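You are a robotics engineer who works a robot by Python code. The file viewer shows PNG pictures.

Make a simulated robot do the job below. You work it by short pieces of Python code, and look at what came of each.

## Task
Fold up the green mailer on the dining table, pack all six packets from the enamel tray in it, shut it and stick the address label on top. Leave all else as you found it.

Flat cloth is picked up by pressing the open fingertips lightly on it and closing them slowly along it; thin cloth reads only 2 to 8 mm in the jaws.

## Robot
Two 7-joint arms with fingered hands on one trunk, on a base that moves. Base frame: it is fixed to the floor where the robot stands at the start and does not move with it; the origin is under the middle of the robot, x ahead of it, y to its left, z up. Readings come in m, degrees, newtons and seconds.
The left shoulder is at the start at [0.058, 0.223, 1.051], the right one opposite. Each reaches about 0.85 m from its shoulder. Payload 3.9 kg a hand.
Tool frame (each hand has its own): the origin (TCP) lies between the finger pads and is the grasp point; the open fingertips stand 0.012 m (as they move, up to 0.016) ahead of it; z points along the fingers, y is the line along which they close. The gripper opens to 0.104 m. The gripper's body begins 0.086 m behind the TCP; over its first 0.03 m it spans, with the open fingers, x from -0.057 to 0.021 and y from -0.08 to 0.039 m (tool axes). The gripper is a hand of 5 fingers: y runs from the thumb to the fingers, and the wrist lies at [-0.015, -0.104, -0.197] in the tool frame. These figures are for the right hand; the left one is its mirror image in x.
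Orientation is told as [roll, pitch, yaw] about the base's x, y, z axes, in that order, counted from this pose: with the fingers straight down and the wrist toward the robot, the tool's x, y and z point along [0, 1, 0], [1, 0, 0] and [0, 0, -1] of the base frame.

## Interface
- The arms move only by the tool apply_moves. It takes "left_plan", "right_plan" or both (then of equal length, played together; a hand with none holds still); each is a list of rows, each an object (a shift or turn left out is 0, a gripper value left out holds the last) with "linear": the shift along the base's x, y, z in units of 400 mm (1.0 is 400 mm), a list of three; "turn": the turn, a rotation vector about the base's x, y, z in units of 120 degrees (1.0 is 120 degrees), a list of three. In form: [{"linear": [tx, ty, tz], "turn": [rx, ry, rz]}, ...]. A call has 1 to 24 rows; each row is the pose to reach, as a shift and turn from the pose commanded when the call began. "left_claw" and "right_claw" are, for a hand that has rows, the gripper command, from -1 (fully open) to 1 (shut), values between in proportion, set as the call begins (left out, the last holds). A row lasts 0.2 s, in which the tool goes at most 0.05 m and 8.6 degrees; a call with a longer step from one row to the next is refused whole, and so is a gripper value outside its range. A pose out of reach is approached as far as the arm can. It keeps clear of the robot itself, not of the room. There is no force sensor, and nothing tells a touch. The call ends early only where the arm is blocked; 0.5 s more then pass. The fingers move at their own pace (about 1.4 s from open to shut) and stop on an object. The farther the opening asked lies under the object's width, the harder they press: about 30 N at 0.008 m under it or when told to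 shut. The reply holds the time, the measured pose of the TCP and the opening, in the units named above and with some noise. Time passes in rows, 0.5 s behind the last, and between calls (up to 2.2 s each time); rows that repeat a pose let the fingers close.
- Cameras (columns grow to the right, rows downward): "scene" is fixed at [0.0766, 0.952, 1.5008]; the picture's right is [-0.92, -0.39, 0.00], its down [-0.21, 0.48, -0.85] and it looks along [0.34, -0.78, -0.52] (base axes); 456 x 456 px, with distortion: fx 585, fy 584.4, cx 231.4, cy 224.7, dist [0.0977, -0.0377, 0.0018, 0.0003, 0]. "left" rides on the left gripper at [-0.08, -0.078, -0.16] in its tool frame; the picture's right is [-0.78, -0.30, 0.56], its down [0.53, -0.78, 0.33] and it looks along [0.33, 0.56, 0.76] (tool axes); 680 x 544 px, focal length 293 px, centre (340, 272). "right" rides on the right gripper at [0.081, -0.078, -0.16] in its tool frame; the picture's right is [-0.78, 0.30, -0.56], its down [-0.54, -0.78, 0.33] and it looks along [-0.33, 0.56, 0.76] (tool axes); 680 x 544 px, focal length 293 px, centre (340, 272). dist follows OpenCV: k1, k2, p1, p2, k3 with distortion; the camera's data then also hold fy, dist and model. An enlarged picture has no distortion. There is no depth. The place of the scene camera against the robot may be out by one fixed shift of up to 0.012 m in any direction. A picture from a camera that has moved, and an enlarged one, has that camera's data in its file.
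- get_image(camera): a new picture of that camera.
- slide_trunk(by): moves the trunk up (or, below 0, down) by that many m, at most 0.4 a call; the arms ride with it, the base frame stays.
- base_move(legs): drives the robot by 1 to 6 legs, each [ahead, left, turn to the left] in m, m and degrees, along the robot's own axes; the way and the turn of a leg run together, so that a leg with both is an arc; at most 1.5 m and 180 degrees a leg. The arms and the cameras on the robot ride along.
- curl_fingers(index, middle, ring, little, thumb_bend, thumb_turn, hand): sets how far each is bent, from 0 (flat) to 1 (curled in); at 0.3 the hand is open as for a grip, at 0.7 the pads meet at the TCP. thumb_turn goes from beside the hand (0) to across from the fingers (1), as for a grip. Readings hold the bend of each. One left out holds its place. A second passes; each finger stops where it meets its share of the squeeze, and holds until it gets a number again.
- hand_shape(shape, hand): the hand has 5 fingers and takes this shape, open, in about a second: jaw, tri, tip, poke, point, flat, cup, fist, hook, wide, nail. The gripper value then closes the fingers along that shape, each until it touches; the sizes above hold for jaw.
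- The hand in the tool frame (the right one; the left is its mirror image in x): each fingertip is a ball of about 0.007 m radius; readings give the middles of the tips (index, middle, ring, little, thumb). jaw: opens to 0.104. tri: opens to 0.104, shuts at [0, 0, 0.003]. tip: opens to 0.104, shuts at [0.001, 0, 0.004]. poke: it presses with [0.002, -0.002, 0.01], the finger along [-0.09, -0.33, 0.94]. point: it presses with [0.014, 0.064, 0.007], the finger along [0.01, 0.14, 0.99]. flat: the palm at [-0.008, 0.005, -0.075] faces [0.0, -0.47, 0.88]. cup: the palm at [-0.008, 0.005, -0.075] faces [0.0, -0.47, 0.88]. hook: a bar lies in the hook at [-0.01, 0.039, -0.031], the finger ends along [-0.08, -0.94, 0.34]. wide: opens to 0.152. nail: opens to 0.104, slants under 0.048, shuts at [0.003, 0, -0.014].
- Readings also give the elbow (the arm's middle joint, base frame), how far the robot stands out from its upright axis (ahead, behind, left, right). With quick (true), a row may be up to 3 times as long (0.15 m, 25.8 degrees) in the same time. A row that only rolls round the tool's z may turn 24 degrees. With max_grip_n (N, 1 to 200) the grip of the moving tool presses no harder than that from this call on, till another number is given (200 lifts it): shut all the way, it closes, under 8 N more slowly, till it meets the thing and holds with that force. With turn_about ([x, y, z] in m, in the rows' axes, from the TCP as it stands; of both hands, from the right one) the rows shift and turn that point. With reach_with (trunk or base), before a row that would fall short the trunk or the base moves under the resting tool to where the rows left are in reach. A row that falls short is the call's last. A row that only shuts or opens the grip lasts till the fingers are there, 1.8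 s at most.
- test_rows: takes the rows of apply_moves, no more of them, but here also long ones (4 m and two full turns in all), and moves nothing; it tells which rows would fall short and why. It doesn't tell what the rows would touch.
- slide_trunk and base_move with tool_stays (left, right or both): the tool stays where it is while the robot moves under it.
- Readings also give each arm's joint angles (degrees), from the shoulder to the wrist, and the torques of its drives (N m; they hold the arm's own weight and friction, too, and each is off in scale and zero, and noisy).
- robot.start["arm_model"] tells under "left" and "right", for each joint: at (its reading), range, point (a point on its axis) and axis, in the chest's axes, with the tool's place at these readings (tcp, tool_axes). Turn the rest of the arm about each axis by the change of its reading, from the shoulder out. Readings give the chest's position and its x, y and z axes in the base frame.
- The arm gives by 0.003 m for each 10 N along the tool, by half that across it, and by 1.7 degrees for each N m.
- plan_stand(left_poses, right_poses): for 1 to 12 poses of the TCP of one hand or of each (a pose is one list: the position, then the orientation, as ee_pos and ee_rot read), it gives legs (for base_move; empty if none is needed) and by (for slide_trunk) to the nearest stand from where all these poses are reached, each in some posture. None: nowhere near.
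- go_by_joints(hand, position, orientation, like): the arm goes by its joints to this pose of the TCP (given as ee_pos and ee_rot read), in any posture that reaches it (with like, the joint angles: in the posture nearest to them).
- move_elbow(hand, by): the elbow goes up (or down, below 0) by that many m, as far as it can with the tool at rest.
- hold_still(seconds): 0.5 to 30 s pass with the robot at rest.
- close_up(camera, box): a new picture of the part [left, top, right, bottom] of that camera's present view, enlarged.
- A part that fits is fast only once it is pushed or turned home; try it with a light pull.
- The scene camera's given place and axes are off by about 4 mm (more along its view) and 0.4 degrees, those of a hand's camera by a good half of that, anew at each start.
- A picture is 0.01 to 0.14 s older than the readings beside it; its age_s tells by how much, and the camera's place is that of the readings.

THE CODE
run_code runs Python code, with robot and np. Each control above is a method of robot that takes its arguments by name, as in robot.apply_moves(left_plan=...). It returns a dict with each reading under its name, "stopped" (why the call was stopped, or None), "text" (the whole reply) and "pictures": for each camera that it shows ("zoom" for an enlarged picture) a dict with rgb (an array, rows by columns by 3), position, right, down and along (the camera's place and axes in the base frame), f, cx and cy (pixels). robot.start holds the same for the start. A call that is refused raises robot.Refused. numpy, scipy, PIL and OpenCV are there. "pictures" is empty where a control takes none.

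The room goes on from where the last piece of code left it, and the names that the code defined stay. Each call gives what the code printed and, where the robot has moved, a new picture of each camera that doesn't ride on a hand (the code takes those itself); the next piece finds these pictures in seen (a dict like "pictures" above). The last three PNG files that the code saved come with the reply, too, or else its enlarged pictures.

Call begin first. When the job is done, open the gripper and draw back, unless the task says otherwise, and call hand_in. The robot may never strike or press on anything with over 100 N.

Request:
begin()

```text
The code runs in /workdir/runs/start0.
time_s: 0.0
left_ee_pos: [0.5638, 0.0416, 1.028]
left_ee_rot: [0.2, 0.1, 0.0]
left_width: 0.1036
left_shape: jaw
left_bend: [0.3, 0.3, 0.3, 0.3, 0.3, 0.97]
left_fingertips: [[-0.0058, 0.0571, 0.0023], [0.011, 0.0587, 0.0043], [0.0273, 0.0599, -0.0007], [0.0433, 0.0572, -0.019], [0.0001, -0.0592, 0.0021]]
left_joint angles: [92.4, 10.7, -45.8, 91.6, 41.9, -115.2, 51.7]
left_joint torques: [16.54, -1.19, 5.77, 1.78, -0.61, 0.52, -0.03]
left_elbow: [0.3841, 0.2686, 1.0242]
right_ee_pos: [0.4208, -0.4349, 1.046]
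right_ee_rot: [0.1, 0.0, 0.0]
right_width: 0.1036
right_shape: jaw
right_bend: [0.3, 0.3, 0.3, 0.3, 0.3, 0.97]
right_fingertips: [[0.0063, 0.0581, 0.003], [-0.0108, 0.0588, 0.0047], [-0.0275, 0.0594, -0.0007], [-0.0436, 0.0572, -0.019], [0.0, -0.0585, 0.0011]]
right_joint angles: [31.0, 106.1, 3.8, 110.6, 100.6, -73.3, 21.8]
right_joint torques: [4.65, 12.49, 6.47, -2.84, -0.22, 0.85, 0.05]
right_elbow: [0.0434, -0.5361, 1.1418]
trunk travel left (down, up): [-0.175, 0.216]
robot x, y, heading: [0.0017, -0.0034, 0.1]
stands out: [0.641, 0.424, 0.34, 0.611]
chest position: [0.0197, -0.0018, 1.0565]
chest axes: [[0.9858, 0.0003, -0.168], [0.0, 1.0, 0.0019], [0.168, -0.0019, 0.9858]]
at 0 s; pictures: scene
```

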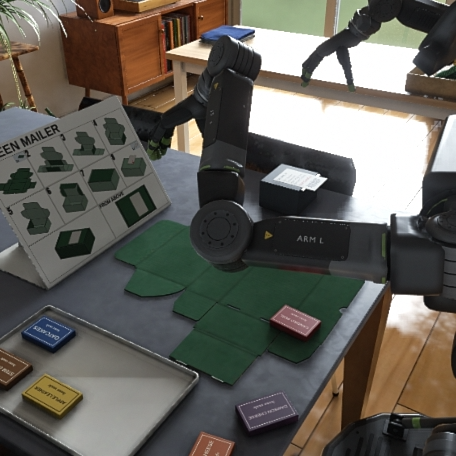

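```python
import numpy as np, cv2, os, json
from PIL import Image
print(robot.start.keys())
print(robot.start['arm_model'])
def save(p,name):
    Image.fromarray(p['rgb']).save(name)
for c in ['left','right']:
    r=robot.get_image(camera=c)
    p=r['pictures'][c]
    print(c,{k:v for k,v in p.items() if k!='rgb'})
    save(p,c+'.png')
r=robot.close_up(camera='scene',box=[0,85,200,285])
p=r['pictures']['zoom']; print(p['rgb'].shape,{k:v for k,v in p.items() if k!='rgb'})
save(p,'z.png')
```

```text
dict_keys(['stopped', 'text', 'time_s', 'left_ee_pos', 'left_ee_rot', 'left_width', 'left_shape', 'left_bend', 'left_fingertips', 'left_joint angles', 'left_joint torques', 'left_elbow', 'right_ee_pos', 'right_ee_rot', 'right_width', 'right_shape', 'right_bend', 'right_fingertips', 'right_joint angles', 'right_joint torques', 'right_elbow', 'trunk travel left (down, up)', 'robot x, y, heading', 'stands out', 'chest position', 'chest axes', 'pictures', 'arm_model'])
{'left': {'at': [92.44, 10.66, -45.79, 91.58, 41.92, -115.23, 51.69], 'range': [[-66.0, 170.0], [-23.0, 147.0], [-147.0, 147.0], [2.0, 144.0], [-164.0, 164.0], [-115.0, 115.0], [-172.0, 172.0]], 'point': [[0.0384, 0.1555, 0.0001], [0.0385, 0.225, 0.0], [0.1349, 0.2432, 0.0042], [0.3621, 0.2715, 0.0282], [0.389, 0.2063, 0.0974], [0.4043, 0.0607, 0.2418], [0.4443, 0.0606, 0.2041]], 'axis': [[-0.0003, -1.0, 0.0019], [-0.044, 0.0019, 0.999], [-0.9819, -0.1847, -0.0429], [0.1602, -0.6866, -0.7091], [-0.0743, 0.708, -0.7023], [-0.5384, -0.6213, -0.5693], [-0.7277, 0.0021, 0.6859]], 'slides': [False, False, False, False, False, False, False], 'tcp': [0.5405, 0.0452, 0.065], 'tool_axes': [[0.0003, 1.0, -0.0027], [0.9857, 0.0001, 0.1683], [0.1683, -0.0027, -0.9857]]}, 'right': {'at': [31.03, 106.08, 3.76, 110.63, 100.61, -73.27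, 21.76], 'range': [[-66.0, 170.0], [-23.0, 147.0], [-147.0, 147.0], [2.0, 144.0], [-164.0, 164.0], [-115.0, 115.0], [-172.0, 172.0]], 'point': [[0.0383, -0.1516, 0.0007], [0.0383, -0.2211, 0.0008], [0.0242, -0.3155, 0.0243], [0.0077, -0.5353, 0.0905], [0.0902, -0.5187, 0.1424], [0.2587, -0.4455, 0.2347], [0.2987, -0.4456, 0.197]], 'axis': [[-0.0003, -1.0, 0.0019], [-0.8561, -0.0007, -0.5168], [-0.1435, -0.9604, 0.2389], [-0.5515, 0.2781, 0.7865], [0.8196, 0.3561, 0.4488], [0.2541, -0.9281, 0.2723], [0.7277, -0.002, -0.6859]], 'slides': [False, False, False, False, False, False, False], 'tcp': [0.3949, -0.431, 0.0578], 'tool_axes': [[0.0002, 1.0, -0.0027], [0.9857, 0.0002, 0.1684], [0.1684, -0.0027, -0.9857]]}}
left {'position': array([ 0.4878, -0.04  ,  1.1882]), 'right': array([-0.2968, -0.7758, -0.5566]), 'down': array([-0.7764,  0.5356, -0.3324]), 'along': array([ 0.556 ,  0.3335, -0.7614]), 'f': 293.4, 'cx': 340.0, 'cy': 272.0, 'age_s': 0.037}
right {'position': array([ 0.3405, -0.3536,  1.2046]), 'right': array([ 0.2959, -0.7775,  0.5549]), 'down': array([-0.777 , -0.5338, -0.3335]), 'along': array([ 0.5556, -0.3325, -0.7621]), 'f': 293.4, 'cx': 340.0, 'cy': 272.0, 'age_s': 0.037}
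(456, 456, 3) {'position': array([0.0766, 0.952 , 1.5008]), 'right': array([-0.9189, -0.3945,  0.    ]), 'down': array([-0.2051,  0.4777, -0.8542]), 'along': array([ 0.337 , -0.7849, -0.5199]), 'f': 1337.3, 'cx': 521.9, 'cy': 318.2, 'age_s': 0.075}
at 0 s; pictures: left.png, right.png, z.png
```

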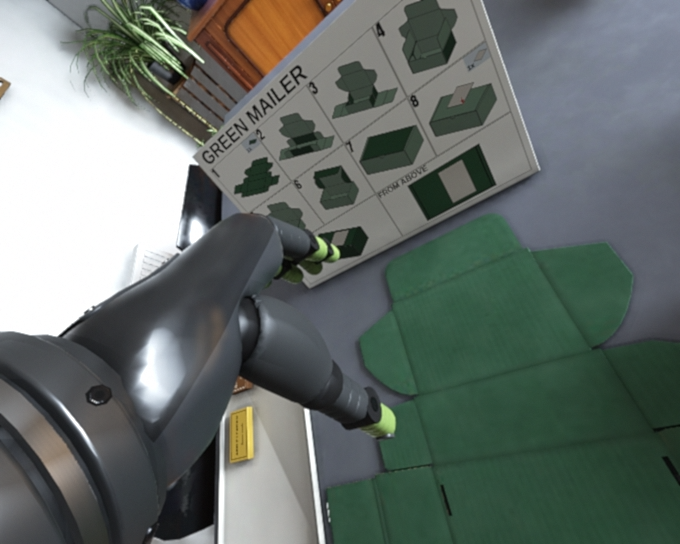

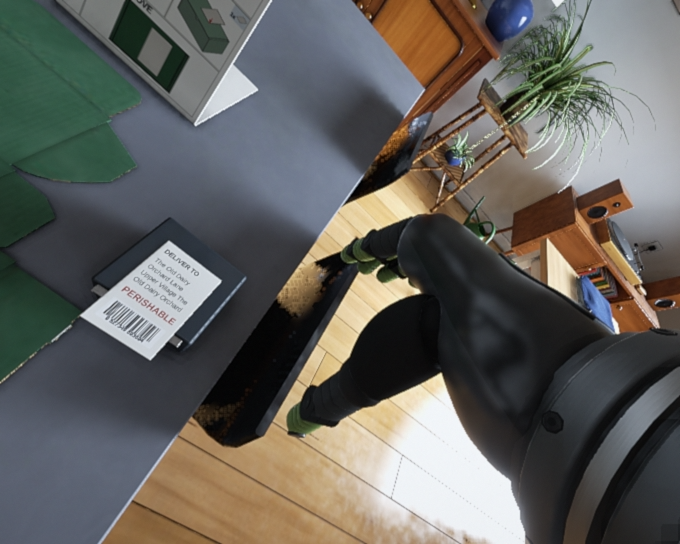

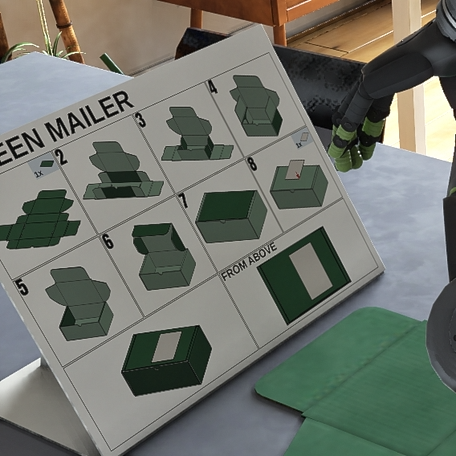

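```python
def zoom(cam,box,name):
    r=robot.close_up(camera=cam,box=box)
    p=r['pictures']['zoom']; save(p,name); return p
p=zoom('left',[210,80,360,200],'z1.png'); print(p['rgb'].shape)
p=zoom('left',[320,0,510,150],'z2.png')
p=zoom('left',[290,110,510,286],'z3.png')
```

```text
(544, 680, 3)
at 0 s; pictures: z1.png, z2.png, z3.png
```

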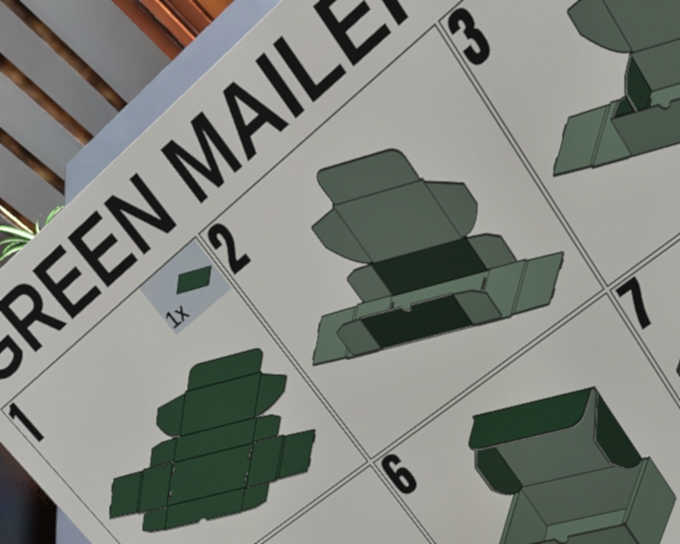

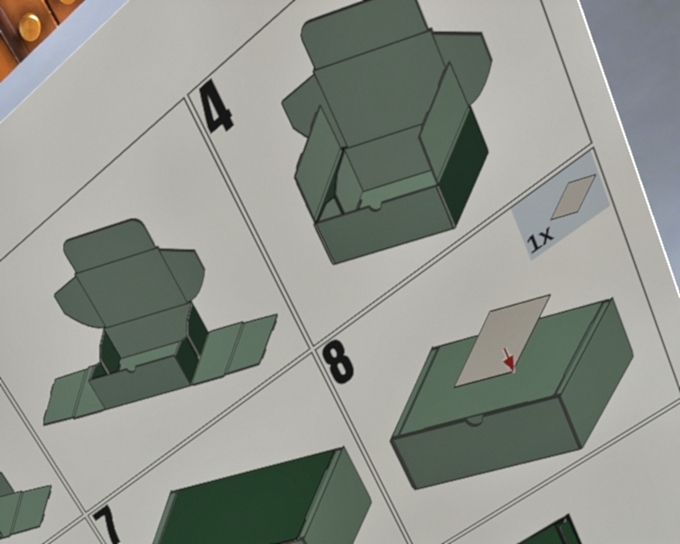

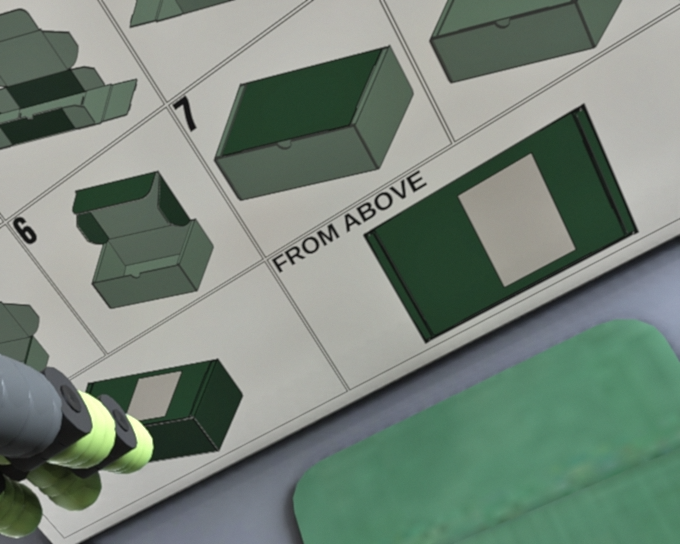

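```python
ps=[]
for b in [[0,135,76,211],[60,110,136,186],[0,185,100,285],[75,150,175,250]]:
    r=robot.close_up(camera='scene',box=b); ps.append(r['pictures']['zoom']['rgb'])
im=np.vstack([np.hstack(ps[:2]),np.hstack(ps[2:])])
Image.fromarray(im).resize((1368,1368),Image.LANCZOS).save('z.png')
```

```text
at 0 s; pictures: z.png
```

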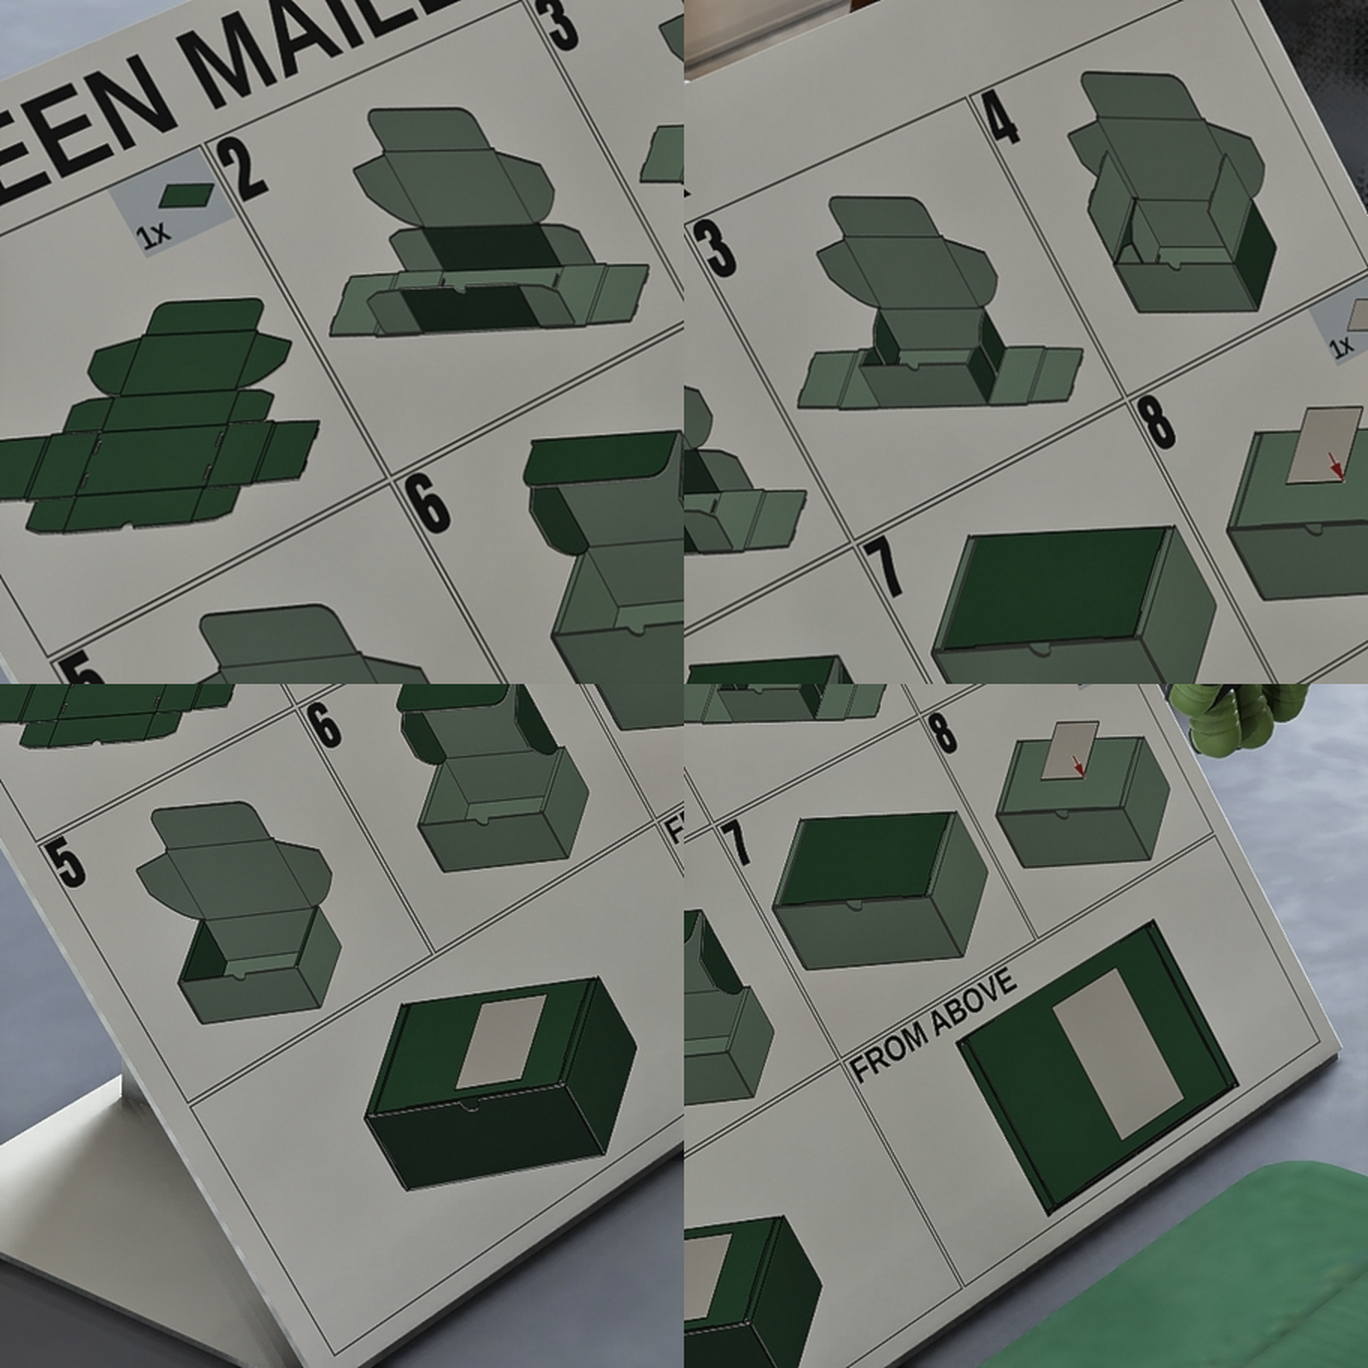

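```python
from scipy.spatial.transform import Rotation as Rot, Slerp
np.set_printoptions(precision=4,suppress=True,linewidth=160)
R0=np.array([[0,1,0],[1,0,0],[0,0,-1.]]).T
def rpy2R(r): return Rot.from_euler('xyz',r,degrees=True).as_matrix()@R0
def R2rpy(R): return Rot.from_matrix(R@R0.T).as_euler('xyz',degrees=True)
def unit(v): v=np.array(v,float); return v/np.linalg.norm(v)
def rotv(v,deg): return Rot.from_rotvec(unit(v)*np.radians(deg)).as_matrix()
S={'last':robot.start}
CMD={}
def sync(r=None,hands=('left','right')):
    r=r or S['last']
    for h in hands: CMD[h]=(np.array(r[h+'_ee_pos'],float),rpy2R(r[h+'_ee_rot']))
sync()
def meas(h): r=S['last']; return np.array(r[h+'_ee_pos']),rpy2R(r[h+'_ee_rot'])
def rep(hands=('left','right')):
    r=S['last']
    for h in hands:
        p,R=meas(h)
        print(h,'pos',p,'rpy',r[h+'_ee_rot'],'err mm',np.round((p-CMD[h][0])*1000,1),'w',r[h+'_width'],'q',r[h+'_joint angles'])
    if r['stopped']: print('STOPPED',r['stopped'])
def interp(a,b,n):
    rv=Rot.from_matrix(b[1]@a[1].T).as_rotvec()
    return [(a[0]+(b[0]-a[0])*k/n,Rot.from_rotvec(rv*k/n).as_matrix()@a[1]) for k in range(1,n+1)]
def nsteps(a,b,v,w):
    d=np.linalg.norm(b[0]-a[0]); an=np.degrees(Rot.from_matrix(b[1]@a[1].T).magnitude())
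    return max(1,int(np.ceil(d/v-1e-6)),int(np.ceil(an/w-1e-6)))
def torows(h,poses):
    p0,Rr=CMD[h]
    return [{'linear':((p-p0)/0.4).tolist(),'turn':(np.degrees(Rot.from_matrix(R@Rr.T).as_rotvec())/120).tolist()} for p,R in poses]
def play(plans,**kw):
    n=len(next(iter(plans.values())))
    for i in range(0,n,24):
        args={h+'_plan':torows(h,ps[i:i+24]) for h,ps in plans.items()}
        r=robot.apply_moves(**args,**kw); S['last']=r
        for h,ps in plans.items(): CMD[h]=ps[i:i+24][-1]
        if r['stopped']:
            print('STOPPED:',r['stopped']); sync(r,list(plans)); return False
    return True
def path(v=0.04,w=8,L=None,Rr=None,**kw):
    """L,Rr: lists of waypoints (pos,R); None entries keep"""
    ways={h:x for h,x in (('left',L),('right',Rr)) if x is not None}
    m=len(next(iter(ways.values())))
    cur={h:CMD[h] for h in ways}; plans={h:[] for h in ways}
    for k in range(m):
        tg={}
        for h in ways:
            x=ways[h][k]
            if x is None: x=cur[h]
            tg[h]=(np.array(x[0],float) if x[0] is not None else cur[h][0], x[1] if x[1] is not None else cur[h][1])
        n=max(nsteps(cur[h],tg[h],v,w) for h in ways)
        for h in ways: plans[h]+=interp(cur[h],tg[h],n); cur[h]=tg[h]
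    return play(plans,**kw)
def mv(h,p=None,R=None,v=0.04,w=8,**kw):
    return path(v,w,**{('L' if h=='left' else 'Rr'):[(p,R)]},**kw)
def gj(h,p,R,like=None):
    kw={} if like is None else {'like':[float(x) for x in like]}
    r=robot.go_by_joints(hand=h,position=[float(x) for x in p],orientation=R2rpy(R).tolist(),**kw); S['last']=r
    if r['stopped']: print('STOPPED',r['stopped']); sync(r,[h])
    else: CMD[h]=(np.array(p,float),R)
    return r
PICS={}
def pic(c,name=None):
    p=robot.get_image(camera=c)['pictures'][c]
    if name: save(p,name+'.png'); PICS[name]=p
    return p
def ray(p,u,v):
    if 'dist' in p:
        K=np.array([[p['f'],0,p['cx']],[0,p.get('fy',p['f']),p['cy']],[0,0,1]])
        x,y=cv2.undistortPoints(np.array([[[u,v]]],float),K,np.array(p['dist']))[0,0]
    else: x,y=(u-p['cx'])/p['f'],(v-p['cy'])/p['f']
    return unit(p['along']+x*p['right']+y*p['down'])
def onz(p,u,v,z):
    d=ray(p,u,v); return p['position']+d*(z-p['position'][2])/d[2]
def proj(p,X):
    X=np.atleast_2d(X)-p['position']; z=X@p['along']; x=X@p['right']/z; y=X@p['down']/z
    if 'dist' in p:
        k1,k2,p1,p2,k3=p['dist']; r2=x*x+y*y; f=1+k1*r2+k2*r2**2+k3*r2**3
        x,y=x*f+2*p1*x*y+p2*(r2+2*x*x),y*f+p1*(r2+2*y*y)+2*p2*x*y
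    return np.stack([p['cx']+p['f']*x,p['cy']+p.get('fy',p['f'])*y],1)
def tri(obs):
    A=np.zeros((3,3));b=np.zeros(3)
    for p,u,v in obs:
        d=ray(p,u,v);M=np.eye(3)-np.outer(d,d);A+=M;b+=M@p['position']
    X=np.linalg.solve(A,b)
    return X,[np.round(proj(p,X)[0]-[u,v],1) for p,u,v in obs]
pl=pic('left','l0'); pr=pic('right','r0'); ps=pic('scene','s0')
print(tri([(pl,608,241),(pr,137,167)]))
print(tri([(pl,540,170),(pr,195,126),(ps,171,205)]))
print(tri([(pl,530,250),(pr,109,121)]))
r=robot.test_rows(left_plan=torows('left',[(np.array([0.45,0.40,1.10]),rpy2R([0,0,0]))]))
print(r['text'])
```

```text
(array([ 0.6103, -0.1856,  0.7683]), [array([0.4, 2. ]), array([ 1.6, -0.8])])
(array([ 0.7417, -0.195 ,  0.7638]), [array([-0.1,  3.1]), array([0.5, 1.4]), array([-1.2, -1.6])])
(array([ 0.6476, -0.1192,  0.7699]), [array([0.1, 0.9]), array([ 0.8, -0.4])])
every row is in reach
left fingertips at the last pose, as now bent (base frame): [[0.508, 0.395, 1.099], [0.509, 0.412, 1.098], [0.51, 0.429, 1.102], [0.507, 0.444, 1.121], [0.391, 0.401, 1.1]]
at 0 s; pictures: scene, l0.png, r0.png, s0.png
```

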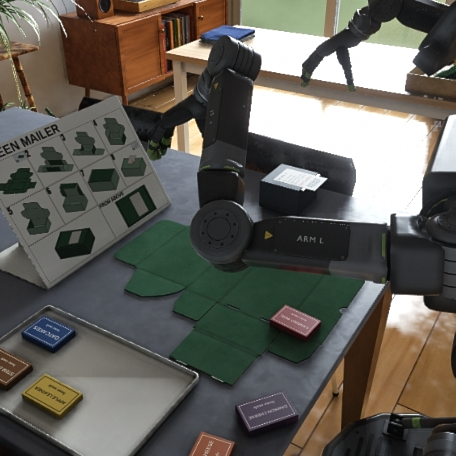

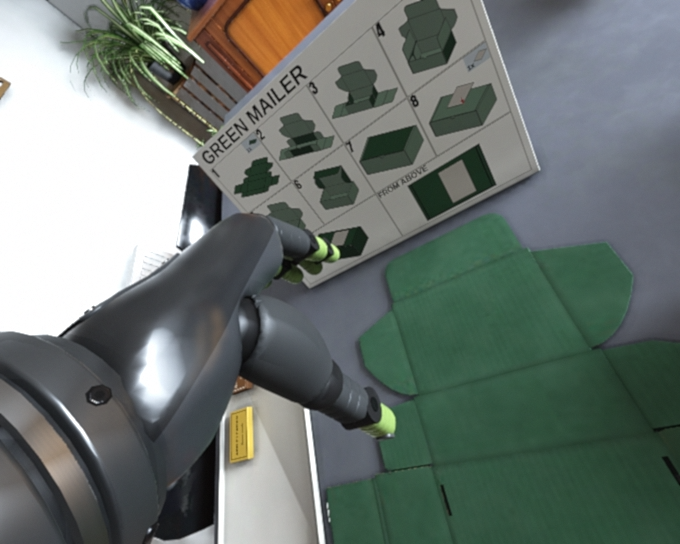

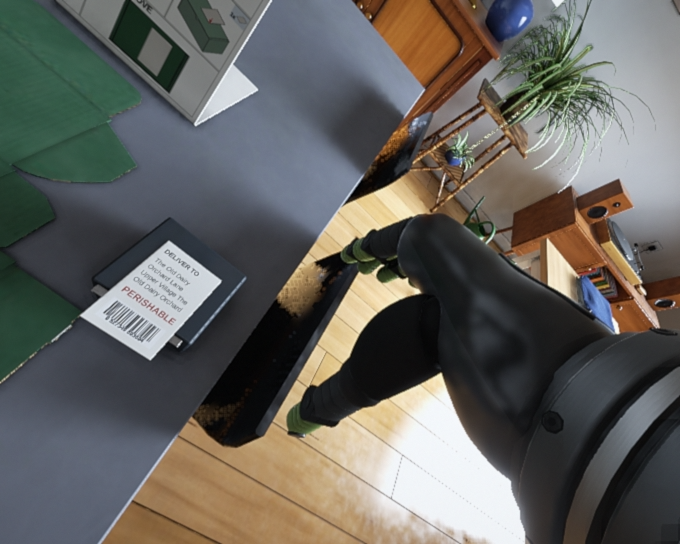

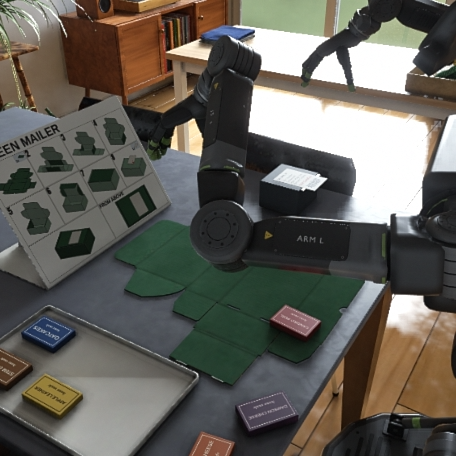

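```python
from scipy.optimize import least_squares
AM=robot.start['arm_model']
def chest(r=None):
    r=r or S['last']; return np.array(r['chest position']),np.array(r['chest axes']).T
def fk(h,q,ch=None,full=False):
    m=AM[h]; cp,cR=ch or chest()
    R=np.eye(3); t=np.zeros(3); pts=[]
    for i in range(7):
        a=np.array(m['axis'][i]); p=np.array(m['point'][i])
        pts.append(cp+cR@(R@p+t))
        Ri=Rot.from_rotvec(a/np.linalg.norm(a)*np.radians(q[i]-m['at'][i])).as_matrix()
        t=R@(p-Ri@p)+t; R=R@Ri
    P=cp+cR@(R@np.array(m['tcp'])+t); Rt=cR@R@np.array(m['tool_axes']).T
    return (P,Rt,np.array(pts)) if full else (P,Rt)
def ik(h,p,R,q0=None,ch=None,marg=4,reg=0.0003):
    lim=np.array(AM[h]['range']); q0=np.clip(np.array(q0 if q0 is not None else S['last'][h+'_joint angles'],float),lim[:,0]+marg+.1,lim[:,1]-marg-.1)
    def f(q):
        P,Rt=fk(h,q,ch)
        return np.r_[(P-p),0.2*Rot.from_matrix(Rt@R.T).as_rotvec(),reg*np.radians(q-q0)]
    s=least_squares(f,q0,bounds=(lim[:,0]+marg,lim[:,1]-marg),x_scale=50,max_nfev=60)
    return s.x,np.linalg.norm(s.fun[:6])
print(fk('left',S['last']['left_joint angles']),fk('right',S['last']['right_joint angles']))
CAMT={'left':(np.array([-0.08,-0.078,-0.16]),unit([0.33,0.56,0.76])),'right':(np.array([0.081,-0.078,-0.16]),unit([-0.33,0.56,0.76]))}
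def lookpose(h,cp,tg,yaw=0):
    Rb=rpy2R([0,0,yaw]); a=Rb@CAMT[h][1]; d=unit(np.array(tg)-np.array(cp))
    ax=np.cross(a,d); R=Rot.from_rotvec(unit(ax)*np.arccos(np.clip(a@d,-1,1))).as_matrix()@Rb
    return np.array(cp)-R@CAMT[h][0],R
for yaw in [0,-30,-60,30]:
    p,R=lookpose('left',[0.42,0.40,1.25],[0.5,0.42,0.765],yaw)
    print(yaw,p,R2rpy(R),ik('left',p,R))
```

```text
(array([0.5636, 0.0437, 1.0295]), array([[-0.0007,  1.    ,  0.0004],
       [ 1.    ,  0.0006, -0.0009],
       [-0.0009,  0.0004, -1.    ]])) (array([ 0.4187, -0.433 ,  1.0465]), array([[ 0.0009,  1.    ,  0.0003],
       [ 1.    , -0.001 , -0.0008],
       [-0.0009,  0.0003, -1.    ]]))
0 [0.4179 0.4225 1.0562] [-19.4447  25.0596  -6.271 ] (array([ 112.9463,   72.9355,  -66.4615,   83.2297,  105.1112, -111.    ,   22.4153]), np.float64(1.8727828058570922e-06))
-30 [0.4286 0.4367 1.0585] [-15.076   27.6277 -32.1532] (array([ 134.1629,   65.0241,  -98.5647,   72.1132,  113.304 , -111.    ,   -9.8485]), np.float64(3.018804740386501e-06))
-60 [0.4448 0.4439 1.0615] [-12.3247  31.6911 -58.8103] (array([ 142.6638,   54.9853, -118.1954,   65.4458,  119.4967, -110.999 ,  -40.8425]), np.float64(3.800761719797528e-06))
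30 [0.4151 0.4048 1.055 ] [-24.601   24.4547  19.6304] (array([  84.0743,   75.2958,  -30.2258,   96.0703,   97.0755, -111.    ,   54.9427]), np.float64(8.028957128812165e-07))
at 0 s; pictures: none, as the robot has not moved
```

```python
p,R=lookpose('left',[0.36,0.36,1.25],[0.5,0.42,0.765],0)
print(p,R2rpy(R))
mv('left',p,R); rep()
p,R=lookpose('right',[0.36,-0.04,1.2],[0.45,-0.02,0.765],20)
print(p,R2rpy(R),ik('right',p,R))
mv('right',p,R); rep()
pic('left','l1');pic('right','r1');
```

```text
[0.3802 0.3976 1.0596] [-14.0182  18.7866  -3.8109]
left pos [0.3804 0.3969 1.0608] rpy [-14.3, 18.6, -3.8] err mm [ 0.2 -0.7  1.2] w 0.1036 q [99.2, 78.7, -47.5, 100.6, 103.4, -109.5, 30.4]
right pos [ 0.4206 -0.4335  1.0456] rpy [0.1, 0.0, 0.0] err mm [-0.2  1.4 -0.4] w 0.1036 q [30.4, 105.6, 3.2, 110.7, 100.0, -72.7, 21.8]
[ 0.3735 -0.0577  1.0057] [19.8316 22.5217 27.2224] (array([-32.0505, 142.684 ,  60.9941, 114.6557, 129.7869, -57.5689,  45.4021]), np.float64(2.0008118416671634e-06))
left pos [0.3812 0.399  1.0595] rpy [-14.3, 18.6, -3.8] err mm [ 1.   1.4 -0.1] w 0.1036 q [99.1, 78.7, -47.6, 100.8, 103.3, -109.4, 30.5]
right pos [ 0.3742 -0.0566  1.0091] rpy [19.6, 22.6, 27.4] err mm [0.7 1.1 3.4] w 0.1036 q [-32.7, 142.7, 62.7, 114.5, 129.1, -58.7, 46.3]
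at 6 s; pictures: scene, l1.png, r1.png
```

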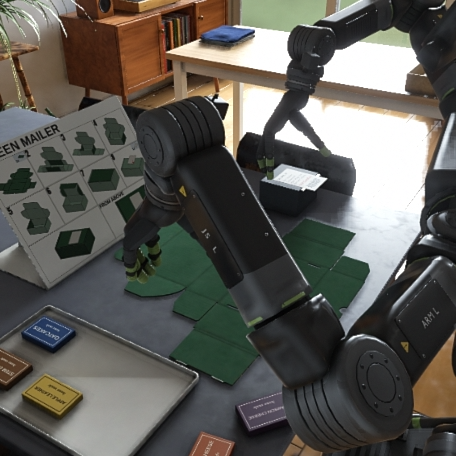

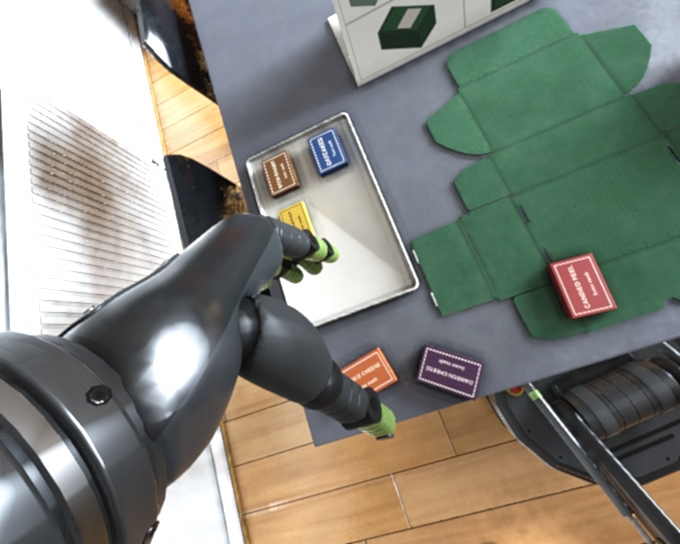

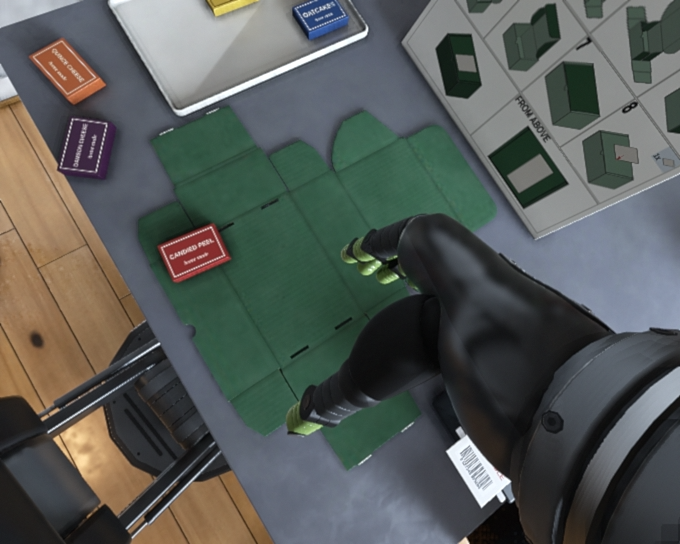

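```python
from PIL import ImageDraw
def ortho(p,z,xr,yr,res=0.0005,grid=0.02,name=None):
    xs=np.arange(xr[1],xr[0],-res); ys=np.arange(yr[1],yr[0],-res)
    Y,X=np.meshgrid(ys,xs); P=np.stack([X.ravel(),Y.ravel(),np.full(X.size,z)],1)
    uv=proj(p,P).astype(np.float32).reshape(X.shape+(2,))
    im=cv2.remap(p['rgb'],uv[...,0],uv[...,1],cv2.INTER_CUBIC)
    if grid:
        I=Image.fromarray(im); d=ImageDraw.Draw(I,'RGBA')
        for x in np.arange(np.ceil(xr[0]/grid)*grid,xr[1],grid):
            v=(xr[1]-x)/res; d.line([(0,v),(im.shape[1],v)],fill=(255,255,0,45)); d.text((2,v-10),'%.2f'%x,fill=(255,255,0))
        for y in np.arange(np.ceil(yr[0]/grid)*grid,yr[1],grid):
            u=(yr[1]-y)/res; d.line([(u,0),(u,im.shape[0])],fill=(255,255,0,45)); d.text((u+2,2),'%.2f'%y,fill=(255,255,0))
        im=np.array(I)
    if name: Image.fromarray(im).save(name+'.png')
    return im
l1,r1=PICS['l1'],PICS['r1']
print(tri([(l1,444,315),(r1,151,141),(ps,233,385)]))
print(tri([(l1,412,241),(r1,228,106),(ps,169,356)]))
print(tri([(l1,427,124),(r1,361,110),(pl,360,343)]))
print(tri([(l1,358,85),(r1,402,43),(pl,309,289),(ps,47,290)]))
print(tri([(r1,535,239),(pl,540,170),(pr,195,126)]))
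ortho(r1,0.767,(0.24,0.76),(-0.32,0.36),name='o1'); ortho(l1,0.767,(0.22,0.76),(-0.2,0.62),res=0.0006,name='o2');
```

```text
(array([0.3547, 0.3092, 0.7641]), [array([0.7, 1.9]), array([-0.1,  1.7]), array([-2.8, -1.1])])
(array([0.4825, 0.2918, 0.7661]), [array([0.2, 2.3]), array([0.8, 0.8]), array([-1.5, -1.4])])
(array([0.6553, 0.1613, 0.767 ]), [array([0.5, 1.3]), array([2.3, 1.6]), array([-2.6,  0.9])])
(array([0.8024, 0.2212, 0.7676]), [array([1.1, 2.7]), array([0.7, 0.7]), array([-0.2,  0.9]), array([-2.2, -2. ])])
(array([ 0.744 , -0.1931,  0.7653]), [array([1.5, 1.9]), array([-2.6,  2.4]), array([ 0.4, -0.7])])
at 6 s; pictures: o1.png, o2.png
```

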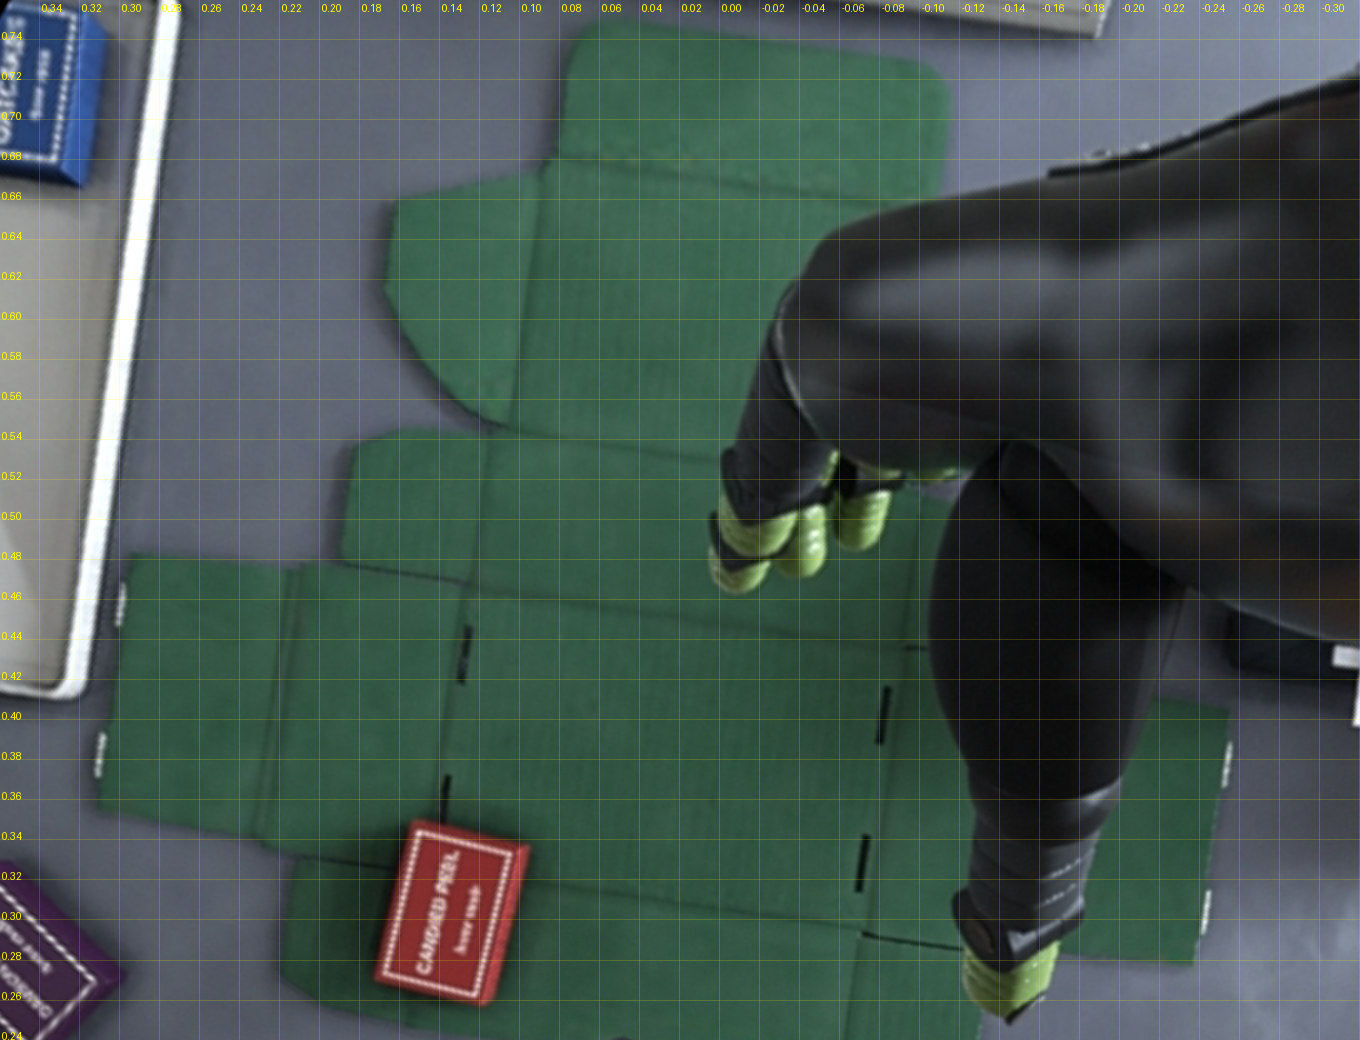

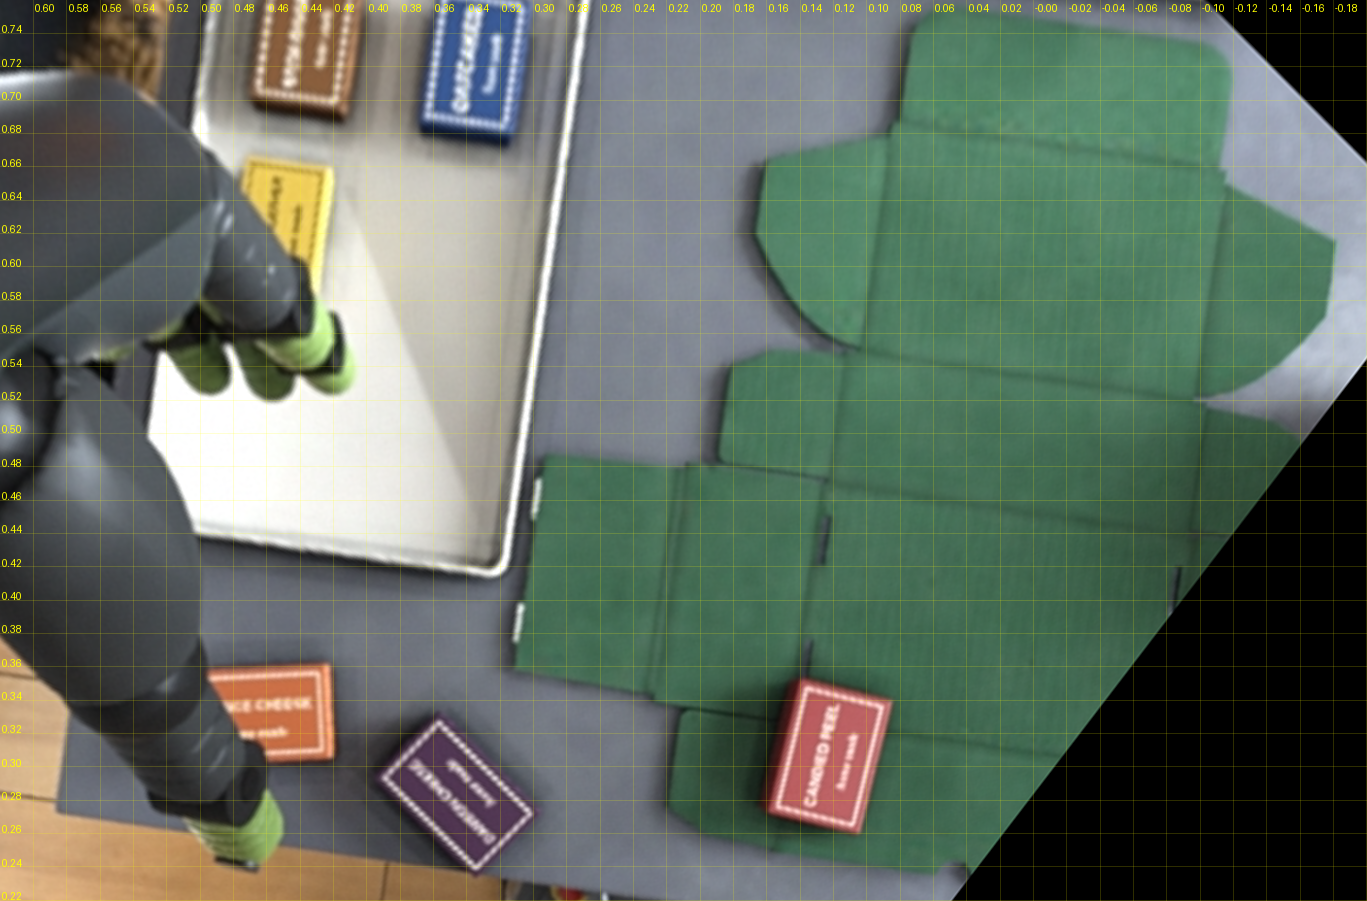

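```python
zoom('right',[130,80,330,240],'z1.png'); zoom('right',[220,300,440,476],'z2.png')
ps_=[]
for b in [[105,215,215,325],[150,290,260,400],[270,205,380,315],[245,145,345,245]]:
    r=robot.close_up(camera='scene',box=b); ps_.append(r['pictures']['zoom']['rgb'])
im=np.vstack([np.hstack(ps_[:2]),np.hstack(ps_[2:])])
Image.fromarray(im).resize((1200,1200),Image.LANCZOS).save('z3.png')
```

```text
at 6 s; pictures: z1.png, z2.png, z3.png
```

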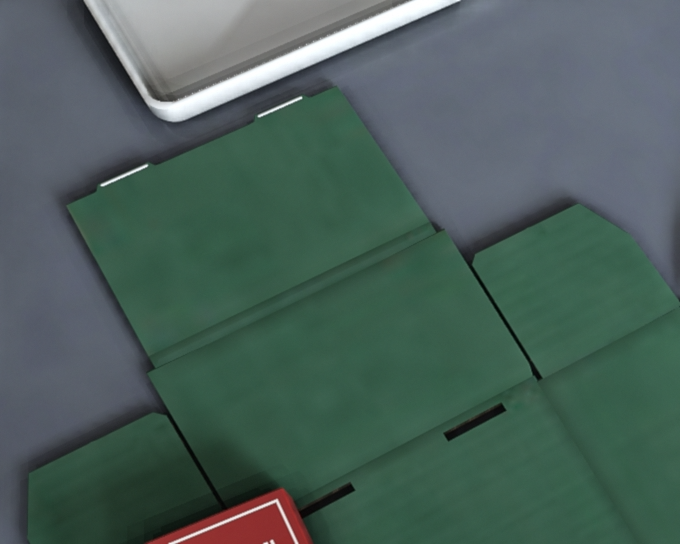

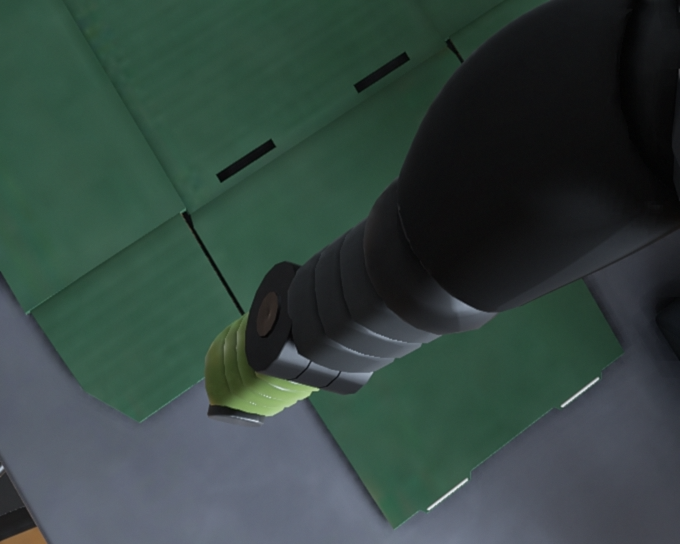

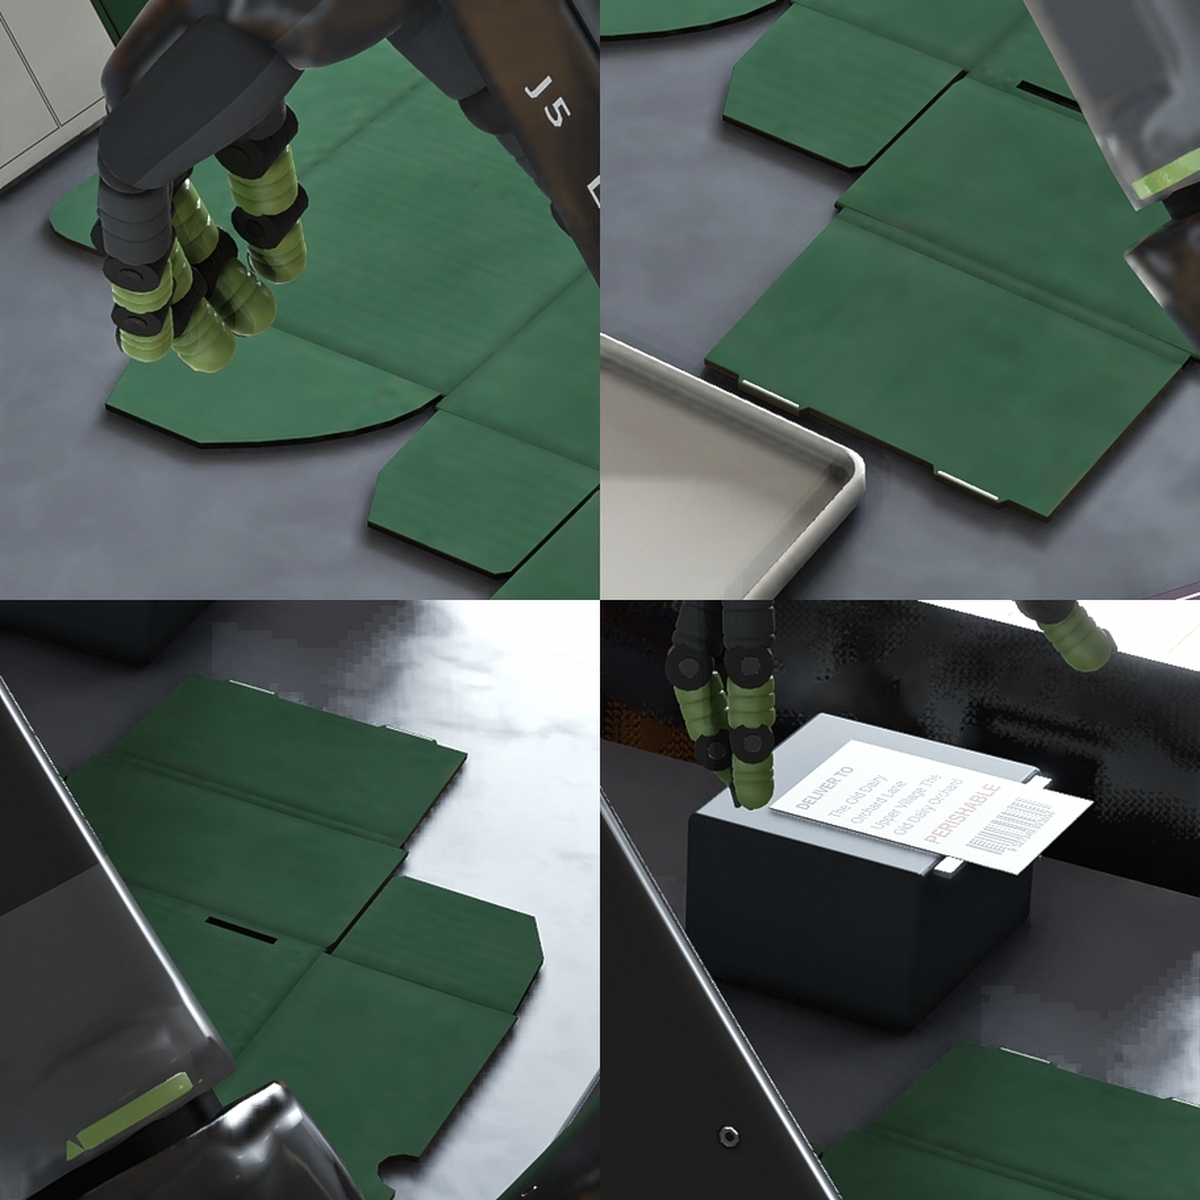

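```python
r=robot.slide_trunk(by=0.15); S['last']=r; sync(); rep(); print(r['chest position'],r['chest axes'],r['trunk travel left (down, up)'],r['stands out'])
best=[]
for yaw in range(-180,180,30):
    p,R=lookpose('left',[0.2,0.55,1.25],[-0.4,0.2,0.0],yaw)
    q,e=ik('left',p,R)
    print(yaw,p,np.round(R2rpy(R)),np.round(q),round(e,4))
```

```text
left pos [0.3803 0.3985 1.21  ] rpy [-14.3, 18.7, -4.0] err mm [0. 0. 0.] w 0.1036 q [77.4, 68.1, -30.5, 94.2, 92.7, -115.3, 28.4]
right pos [ 0.3735 -0.057   1.1538] rpy [19.5, 22.7, 27.3] err mm [0. 0. 0.] w 0.1036 q [-42.6, 146.7, 57.9, 107.1, 131.8, -56.7, 39.1]
[-0.0233, 0.0017, 1.2154] [[0.9999, 0.0, -0.0161], [0.0, 1.0, -0.0013], [0.0161, 0.0013, 0.9999]] [-0.33, 0.062] [0.466, 0.349, 0.595, 0.462]
-180 [0.1511 0.4876 1.0717] [ -6.  10. 179.] [  49.  116.  -46.  128.  110. -111. -159.] 0.0
-150 [0.1527 0.5025 1.0667] [ -17.    6. -160.] [  30.  113.  -35.  122.  113. -111. -136.] 0.0
-120 [0.1479 0.5182 1.0646] [ -30.    6. -139.] [  16.  113.  -28.  113.  118. -111. -115.] 0.0
-90 [0.1362 0.5316 1.0665] [ -43.   11. -116.] [   8.  113.  -27.  103.  123. -111.  -95.] 0.0
-60 [0.119  0.5385 1.0728] [-53.  22. -92.] [   9.  112.  -34.   95.  129. -111.  -72.] 0.0
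-30 [0.1005 0.5344 1.0829] [-59.  37. -64.] [  26.  112.  -49.   90.  132. -111.  -44.] 0.0
0 [0.0881 0.5185 1.0933] [-54.  54. -29.] [  55.  116.  -68.   93.  129. -111.   -7.] 0.0
30 [0.0877 0.4968 1.0995] [-25.  63.  27.] [  75.  123.  -74.  102.  123. -110.   32.] 0.0
60 [0.0986 0.4783 1.0995] [ 4. 56. 83.] [  79.  130.  -70.  114.  118. -106.   69.] 0.0
90 [0.1149 0.4687 1.0944] [ 12.  42. 116.] [  75.  132.  -65.  124.  114. -103.  104.] 0.0
120 [0.1309 0.4685 1.0867] [ 10.  29. 140.] [  69.  129.  -59.  130.  110. -103.  139.] 0.0
150 [0.1435 0.4755 1.0787] [  3.  18. 160.] [ 47. 129. -48. 131. 112. -97. 168.] 0.0
at 8 s; pictures: scene
```

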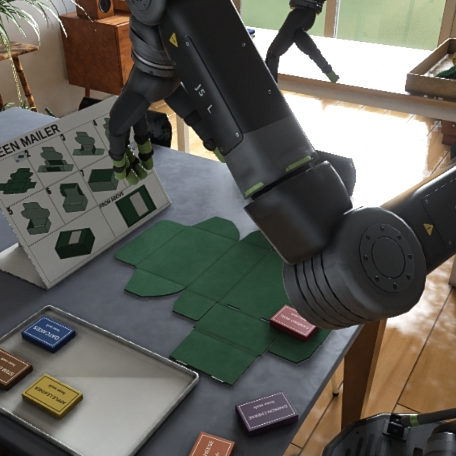

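```python
p,R=lookpose('left',[0.15,0.58,1.25],[-0.25,0.3,0.0],90)
print(p,R2rpy(R),ik('left',p,R))
mv('left',p,R); rep(['left']); pic('left','l2');
```

```text
[0.0852 0.5056 1.0816] [  1.116   43.7442 106.337 ] (array([  86.5003,  139.4538,  -72.7409,  120.7436,  107.035 , -101.503 ,   89.6724]), np.float64(9.453639791303039e-07))
left pos [0.0848 0.5072 1.0804] rpy [1.4, 43.7, 106.5] err mm [-0.4  1.6 -1.2] w 0.1036 q [70.1, 142.8, -71.7, 119.9, 113.5, -88.1, 84.6]
at 11 s; pictures: scene, l2.png
```

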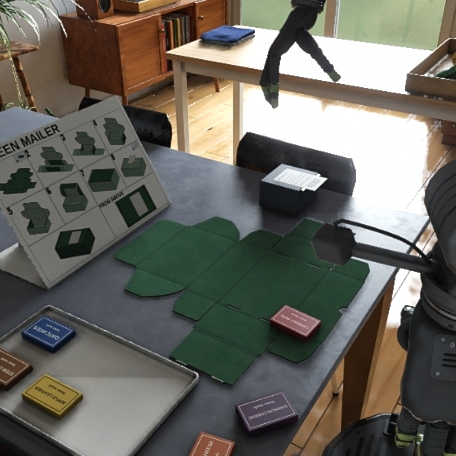

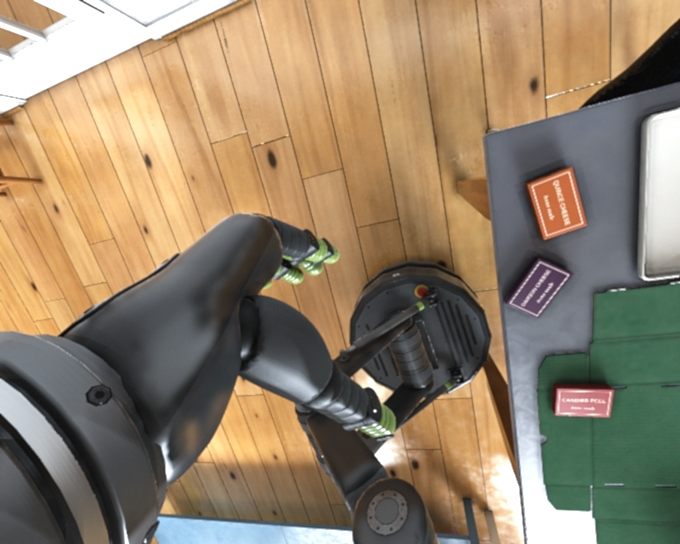

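```python
mv('left',[0.25,0.62,1.1],rpy2R([0,10,20]))
r=robot.base_move(legs=[[-0.10,0.08,-8]]); S['last']=r; sync(); rep(); print(r['robot x, y, heading'],r['chest position'])
P=np.array([0.33,0.05,1.02]); d=unit(P+[0,0,0.05]-ps['position'])
x=-d; y=unit(np.cross([0,0,-1],x)); z=np.cross(x,y); R=np.stack([x,y,z],1); print(R,R2rpy(R),ik('right',P,R))
```

```text
left pos [0.2427 0.6637 1.1   ] rpy [0.3, 9.9, 11.9] err mm [0. 0. 0.] w 0.1036 q [76.1, 115.6, -64.4, 101.6, 94.5, -74.0, 8.6]
right pos [ 0.2655 -0.0228  1.1569] rpy [19.4, 22.6, 19.0] err mm [0. 0. 0.] w 0.1037 q [-42.6, 146.5, 57.9, 107.2, 131.8, -56.8, 39.0]
[-0.0944, 0.0879, -8.2] [-0.1199, 0.0935, 1.2157]
[[-0.2457  0.9627 -0.113 ]
 [ 0.8747  0.2705  0.4022]
 [ 0.4178  0.     -0.9086]] [24.6932  0.     15.6917] (array([-62.    , 143.    ,  53.7236, 120.0334,  61.3109, -22.2321,  89.4655]), np.float64(0.03868594857972309))
at 17 s; pictures: scene
```

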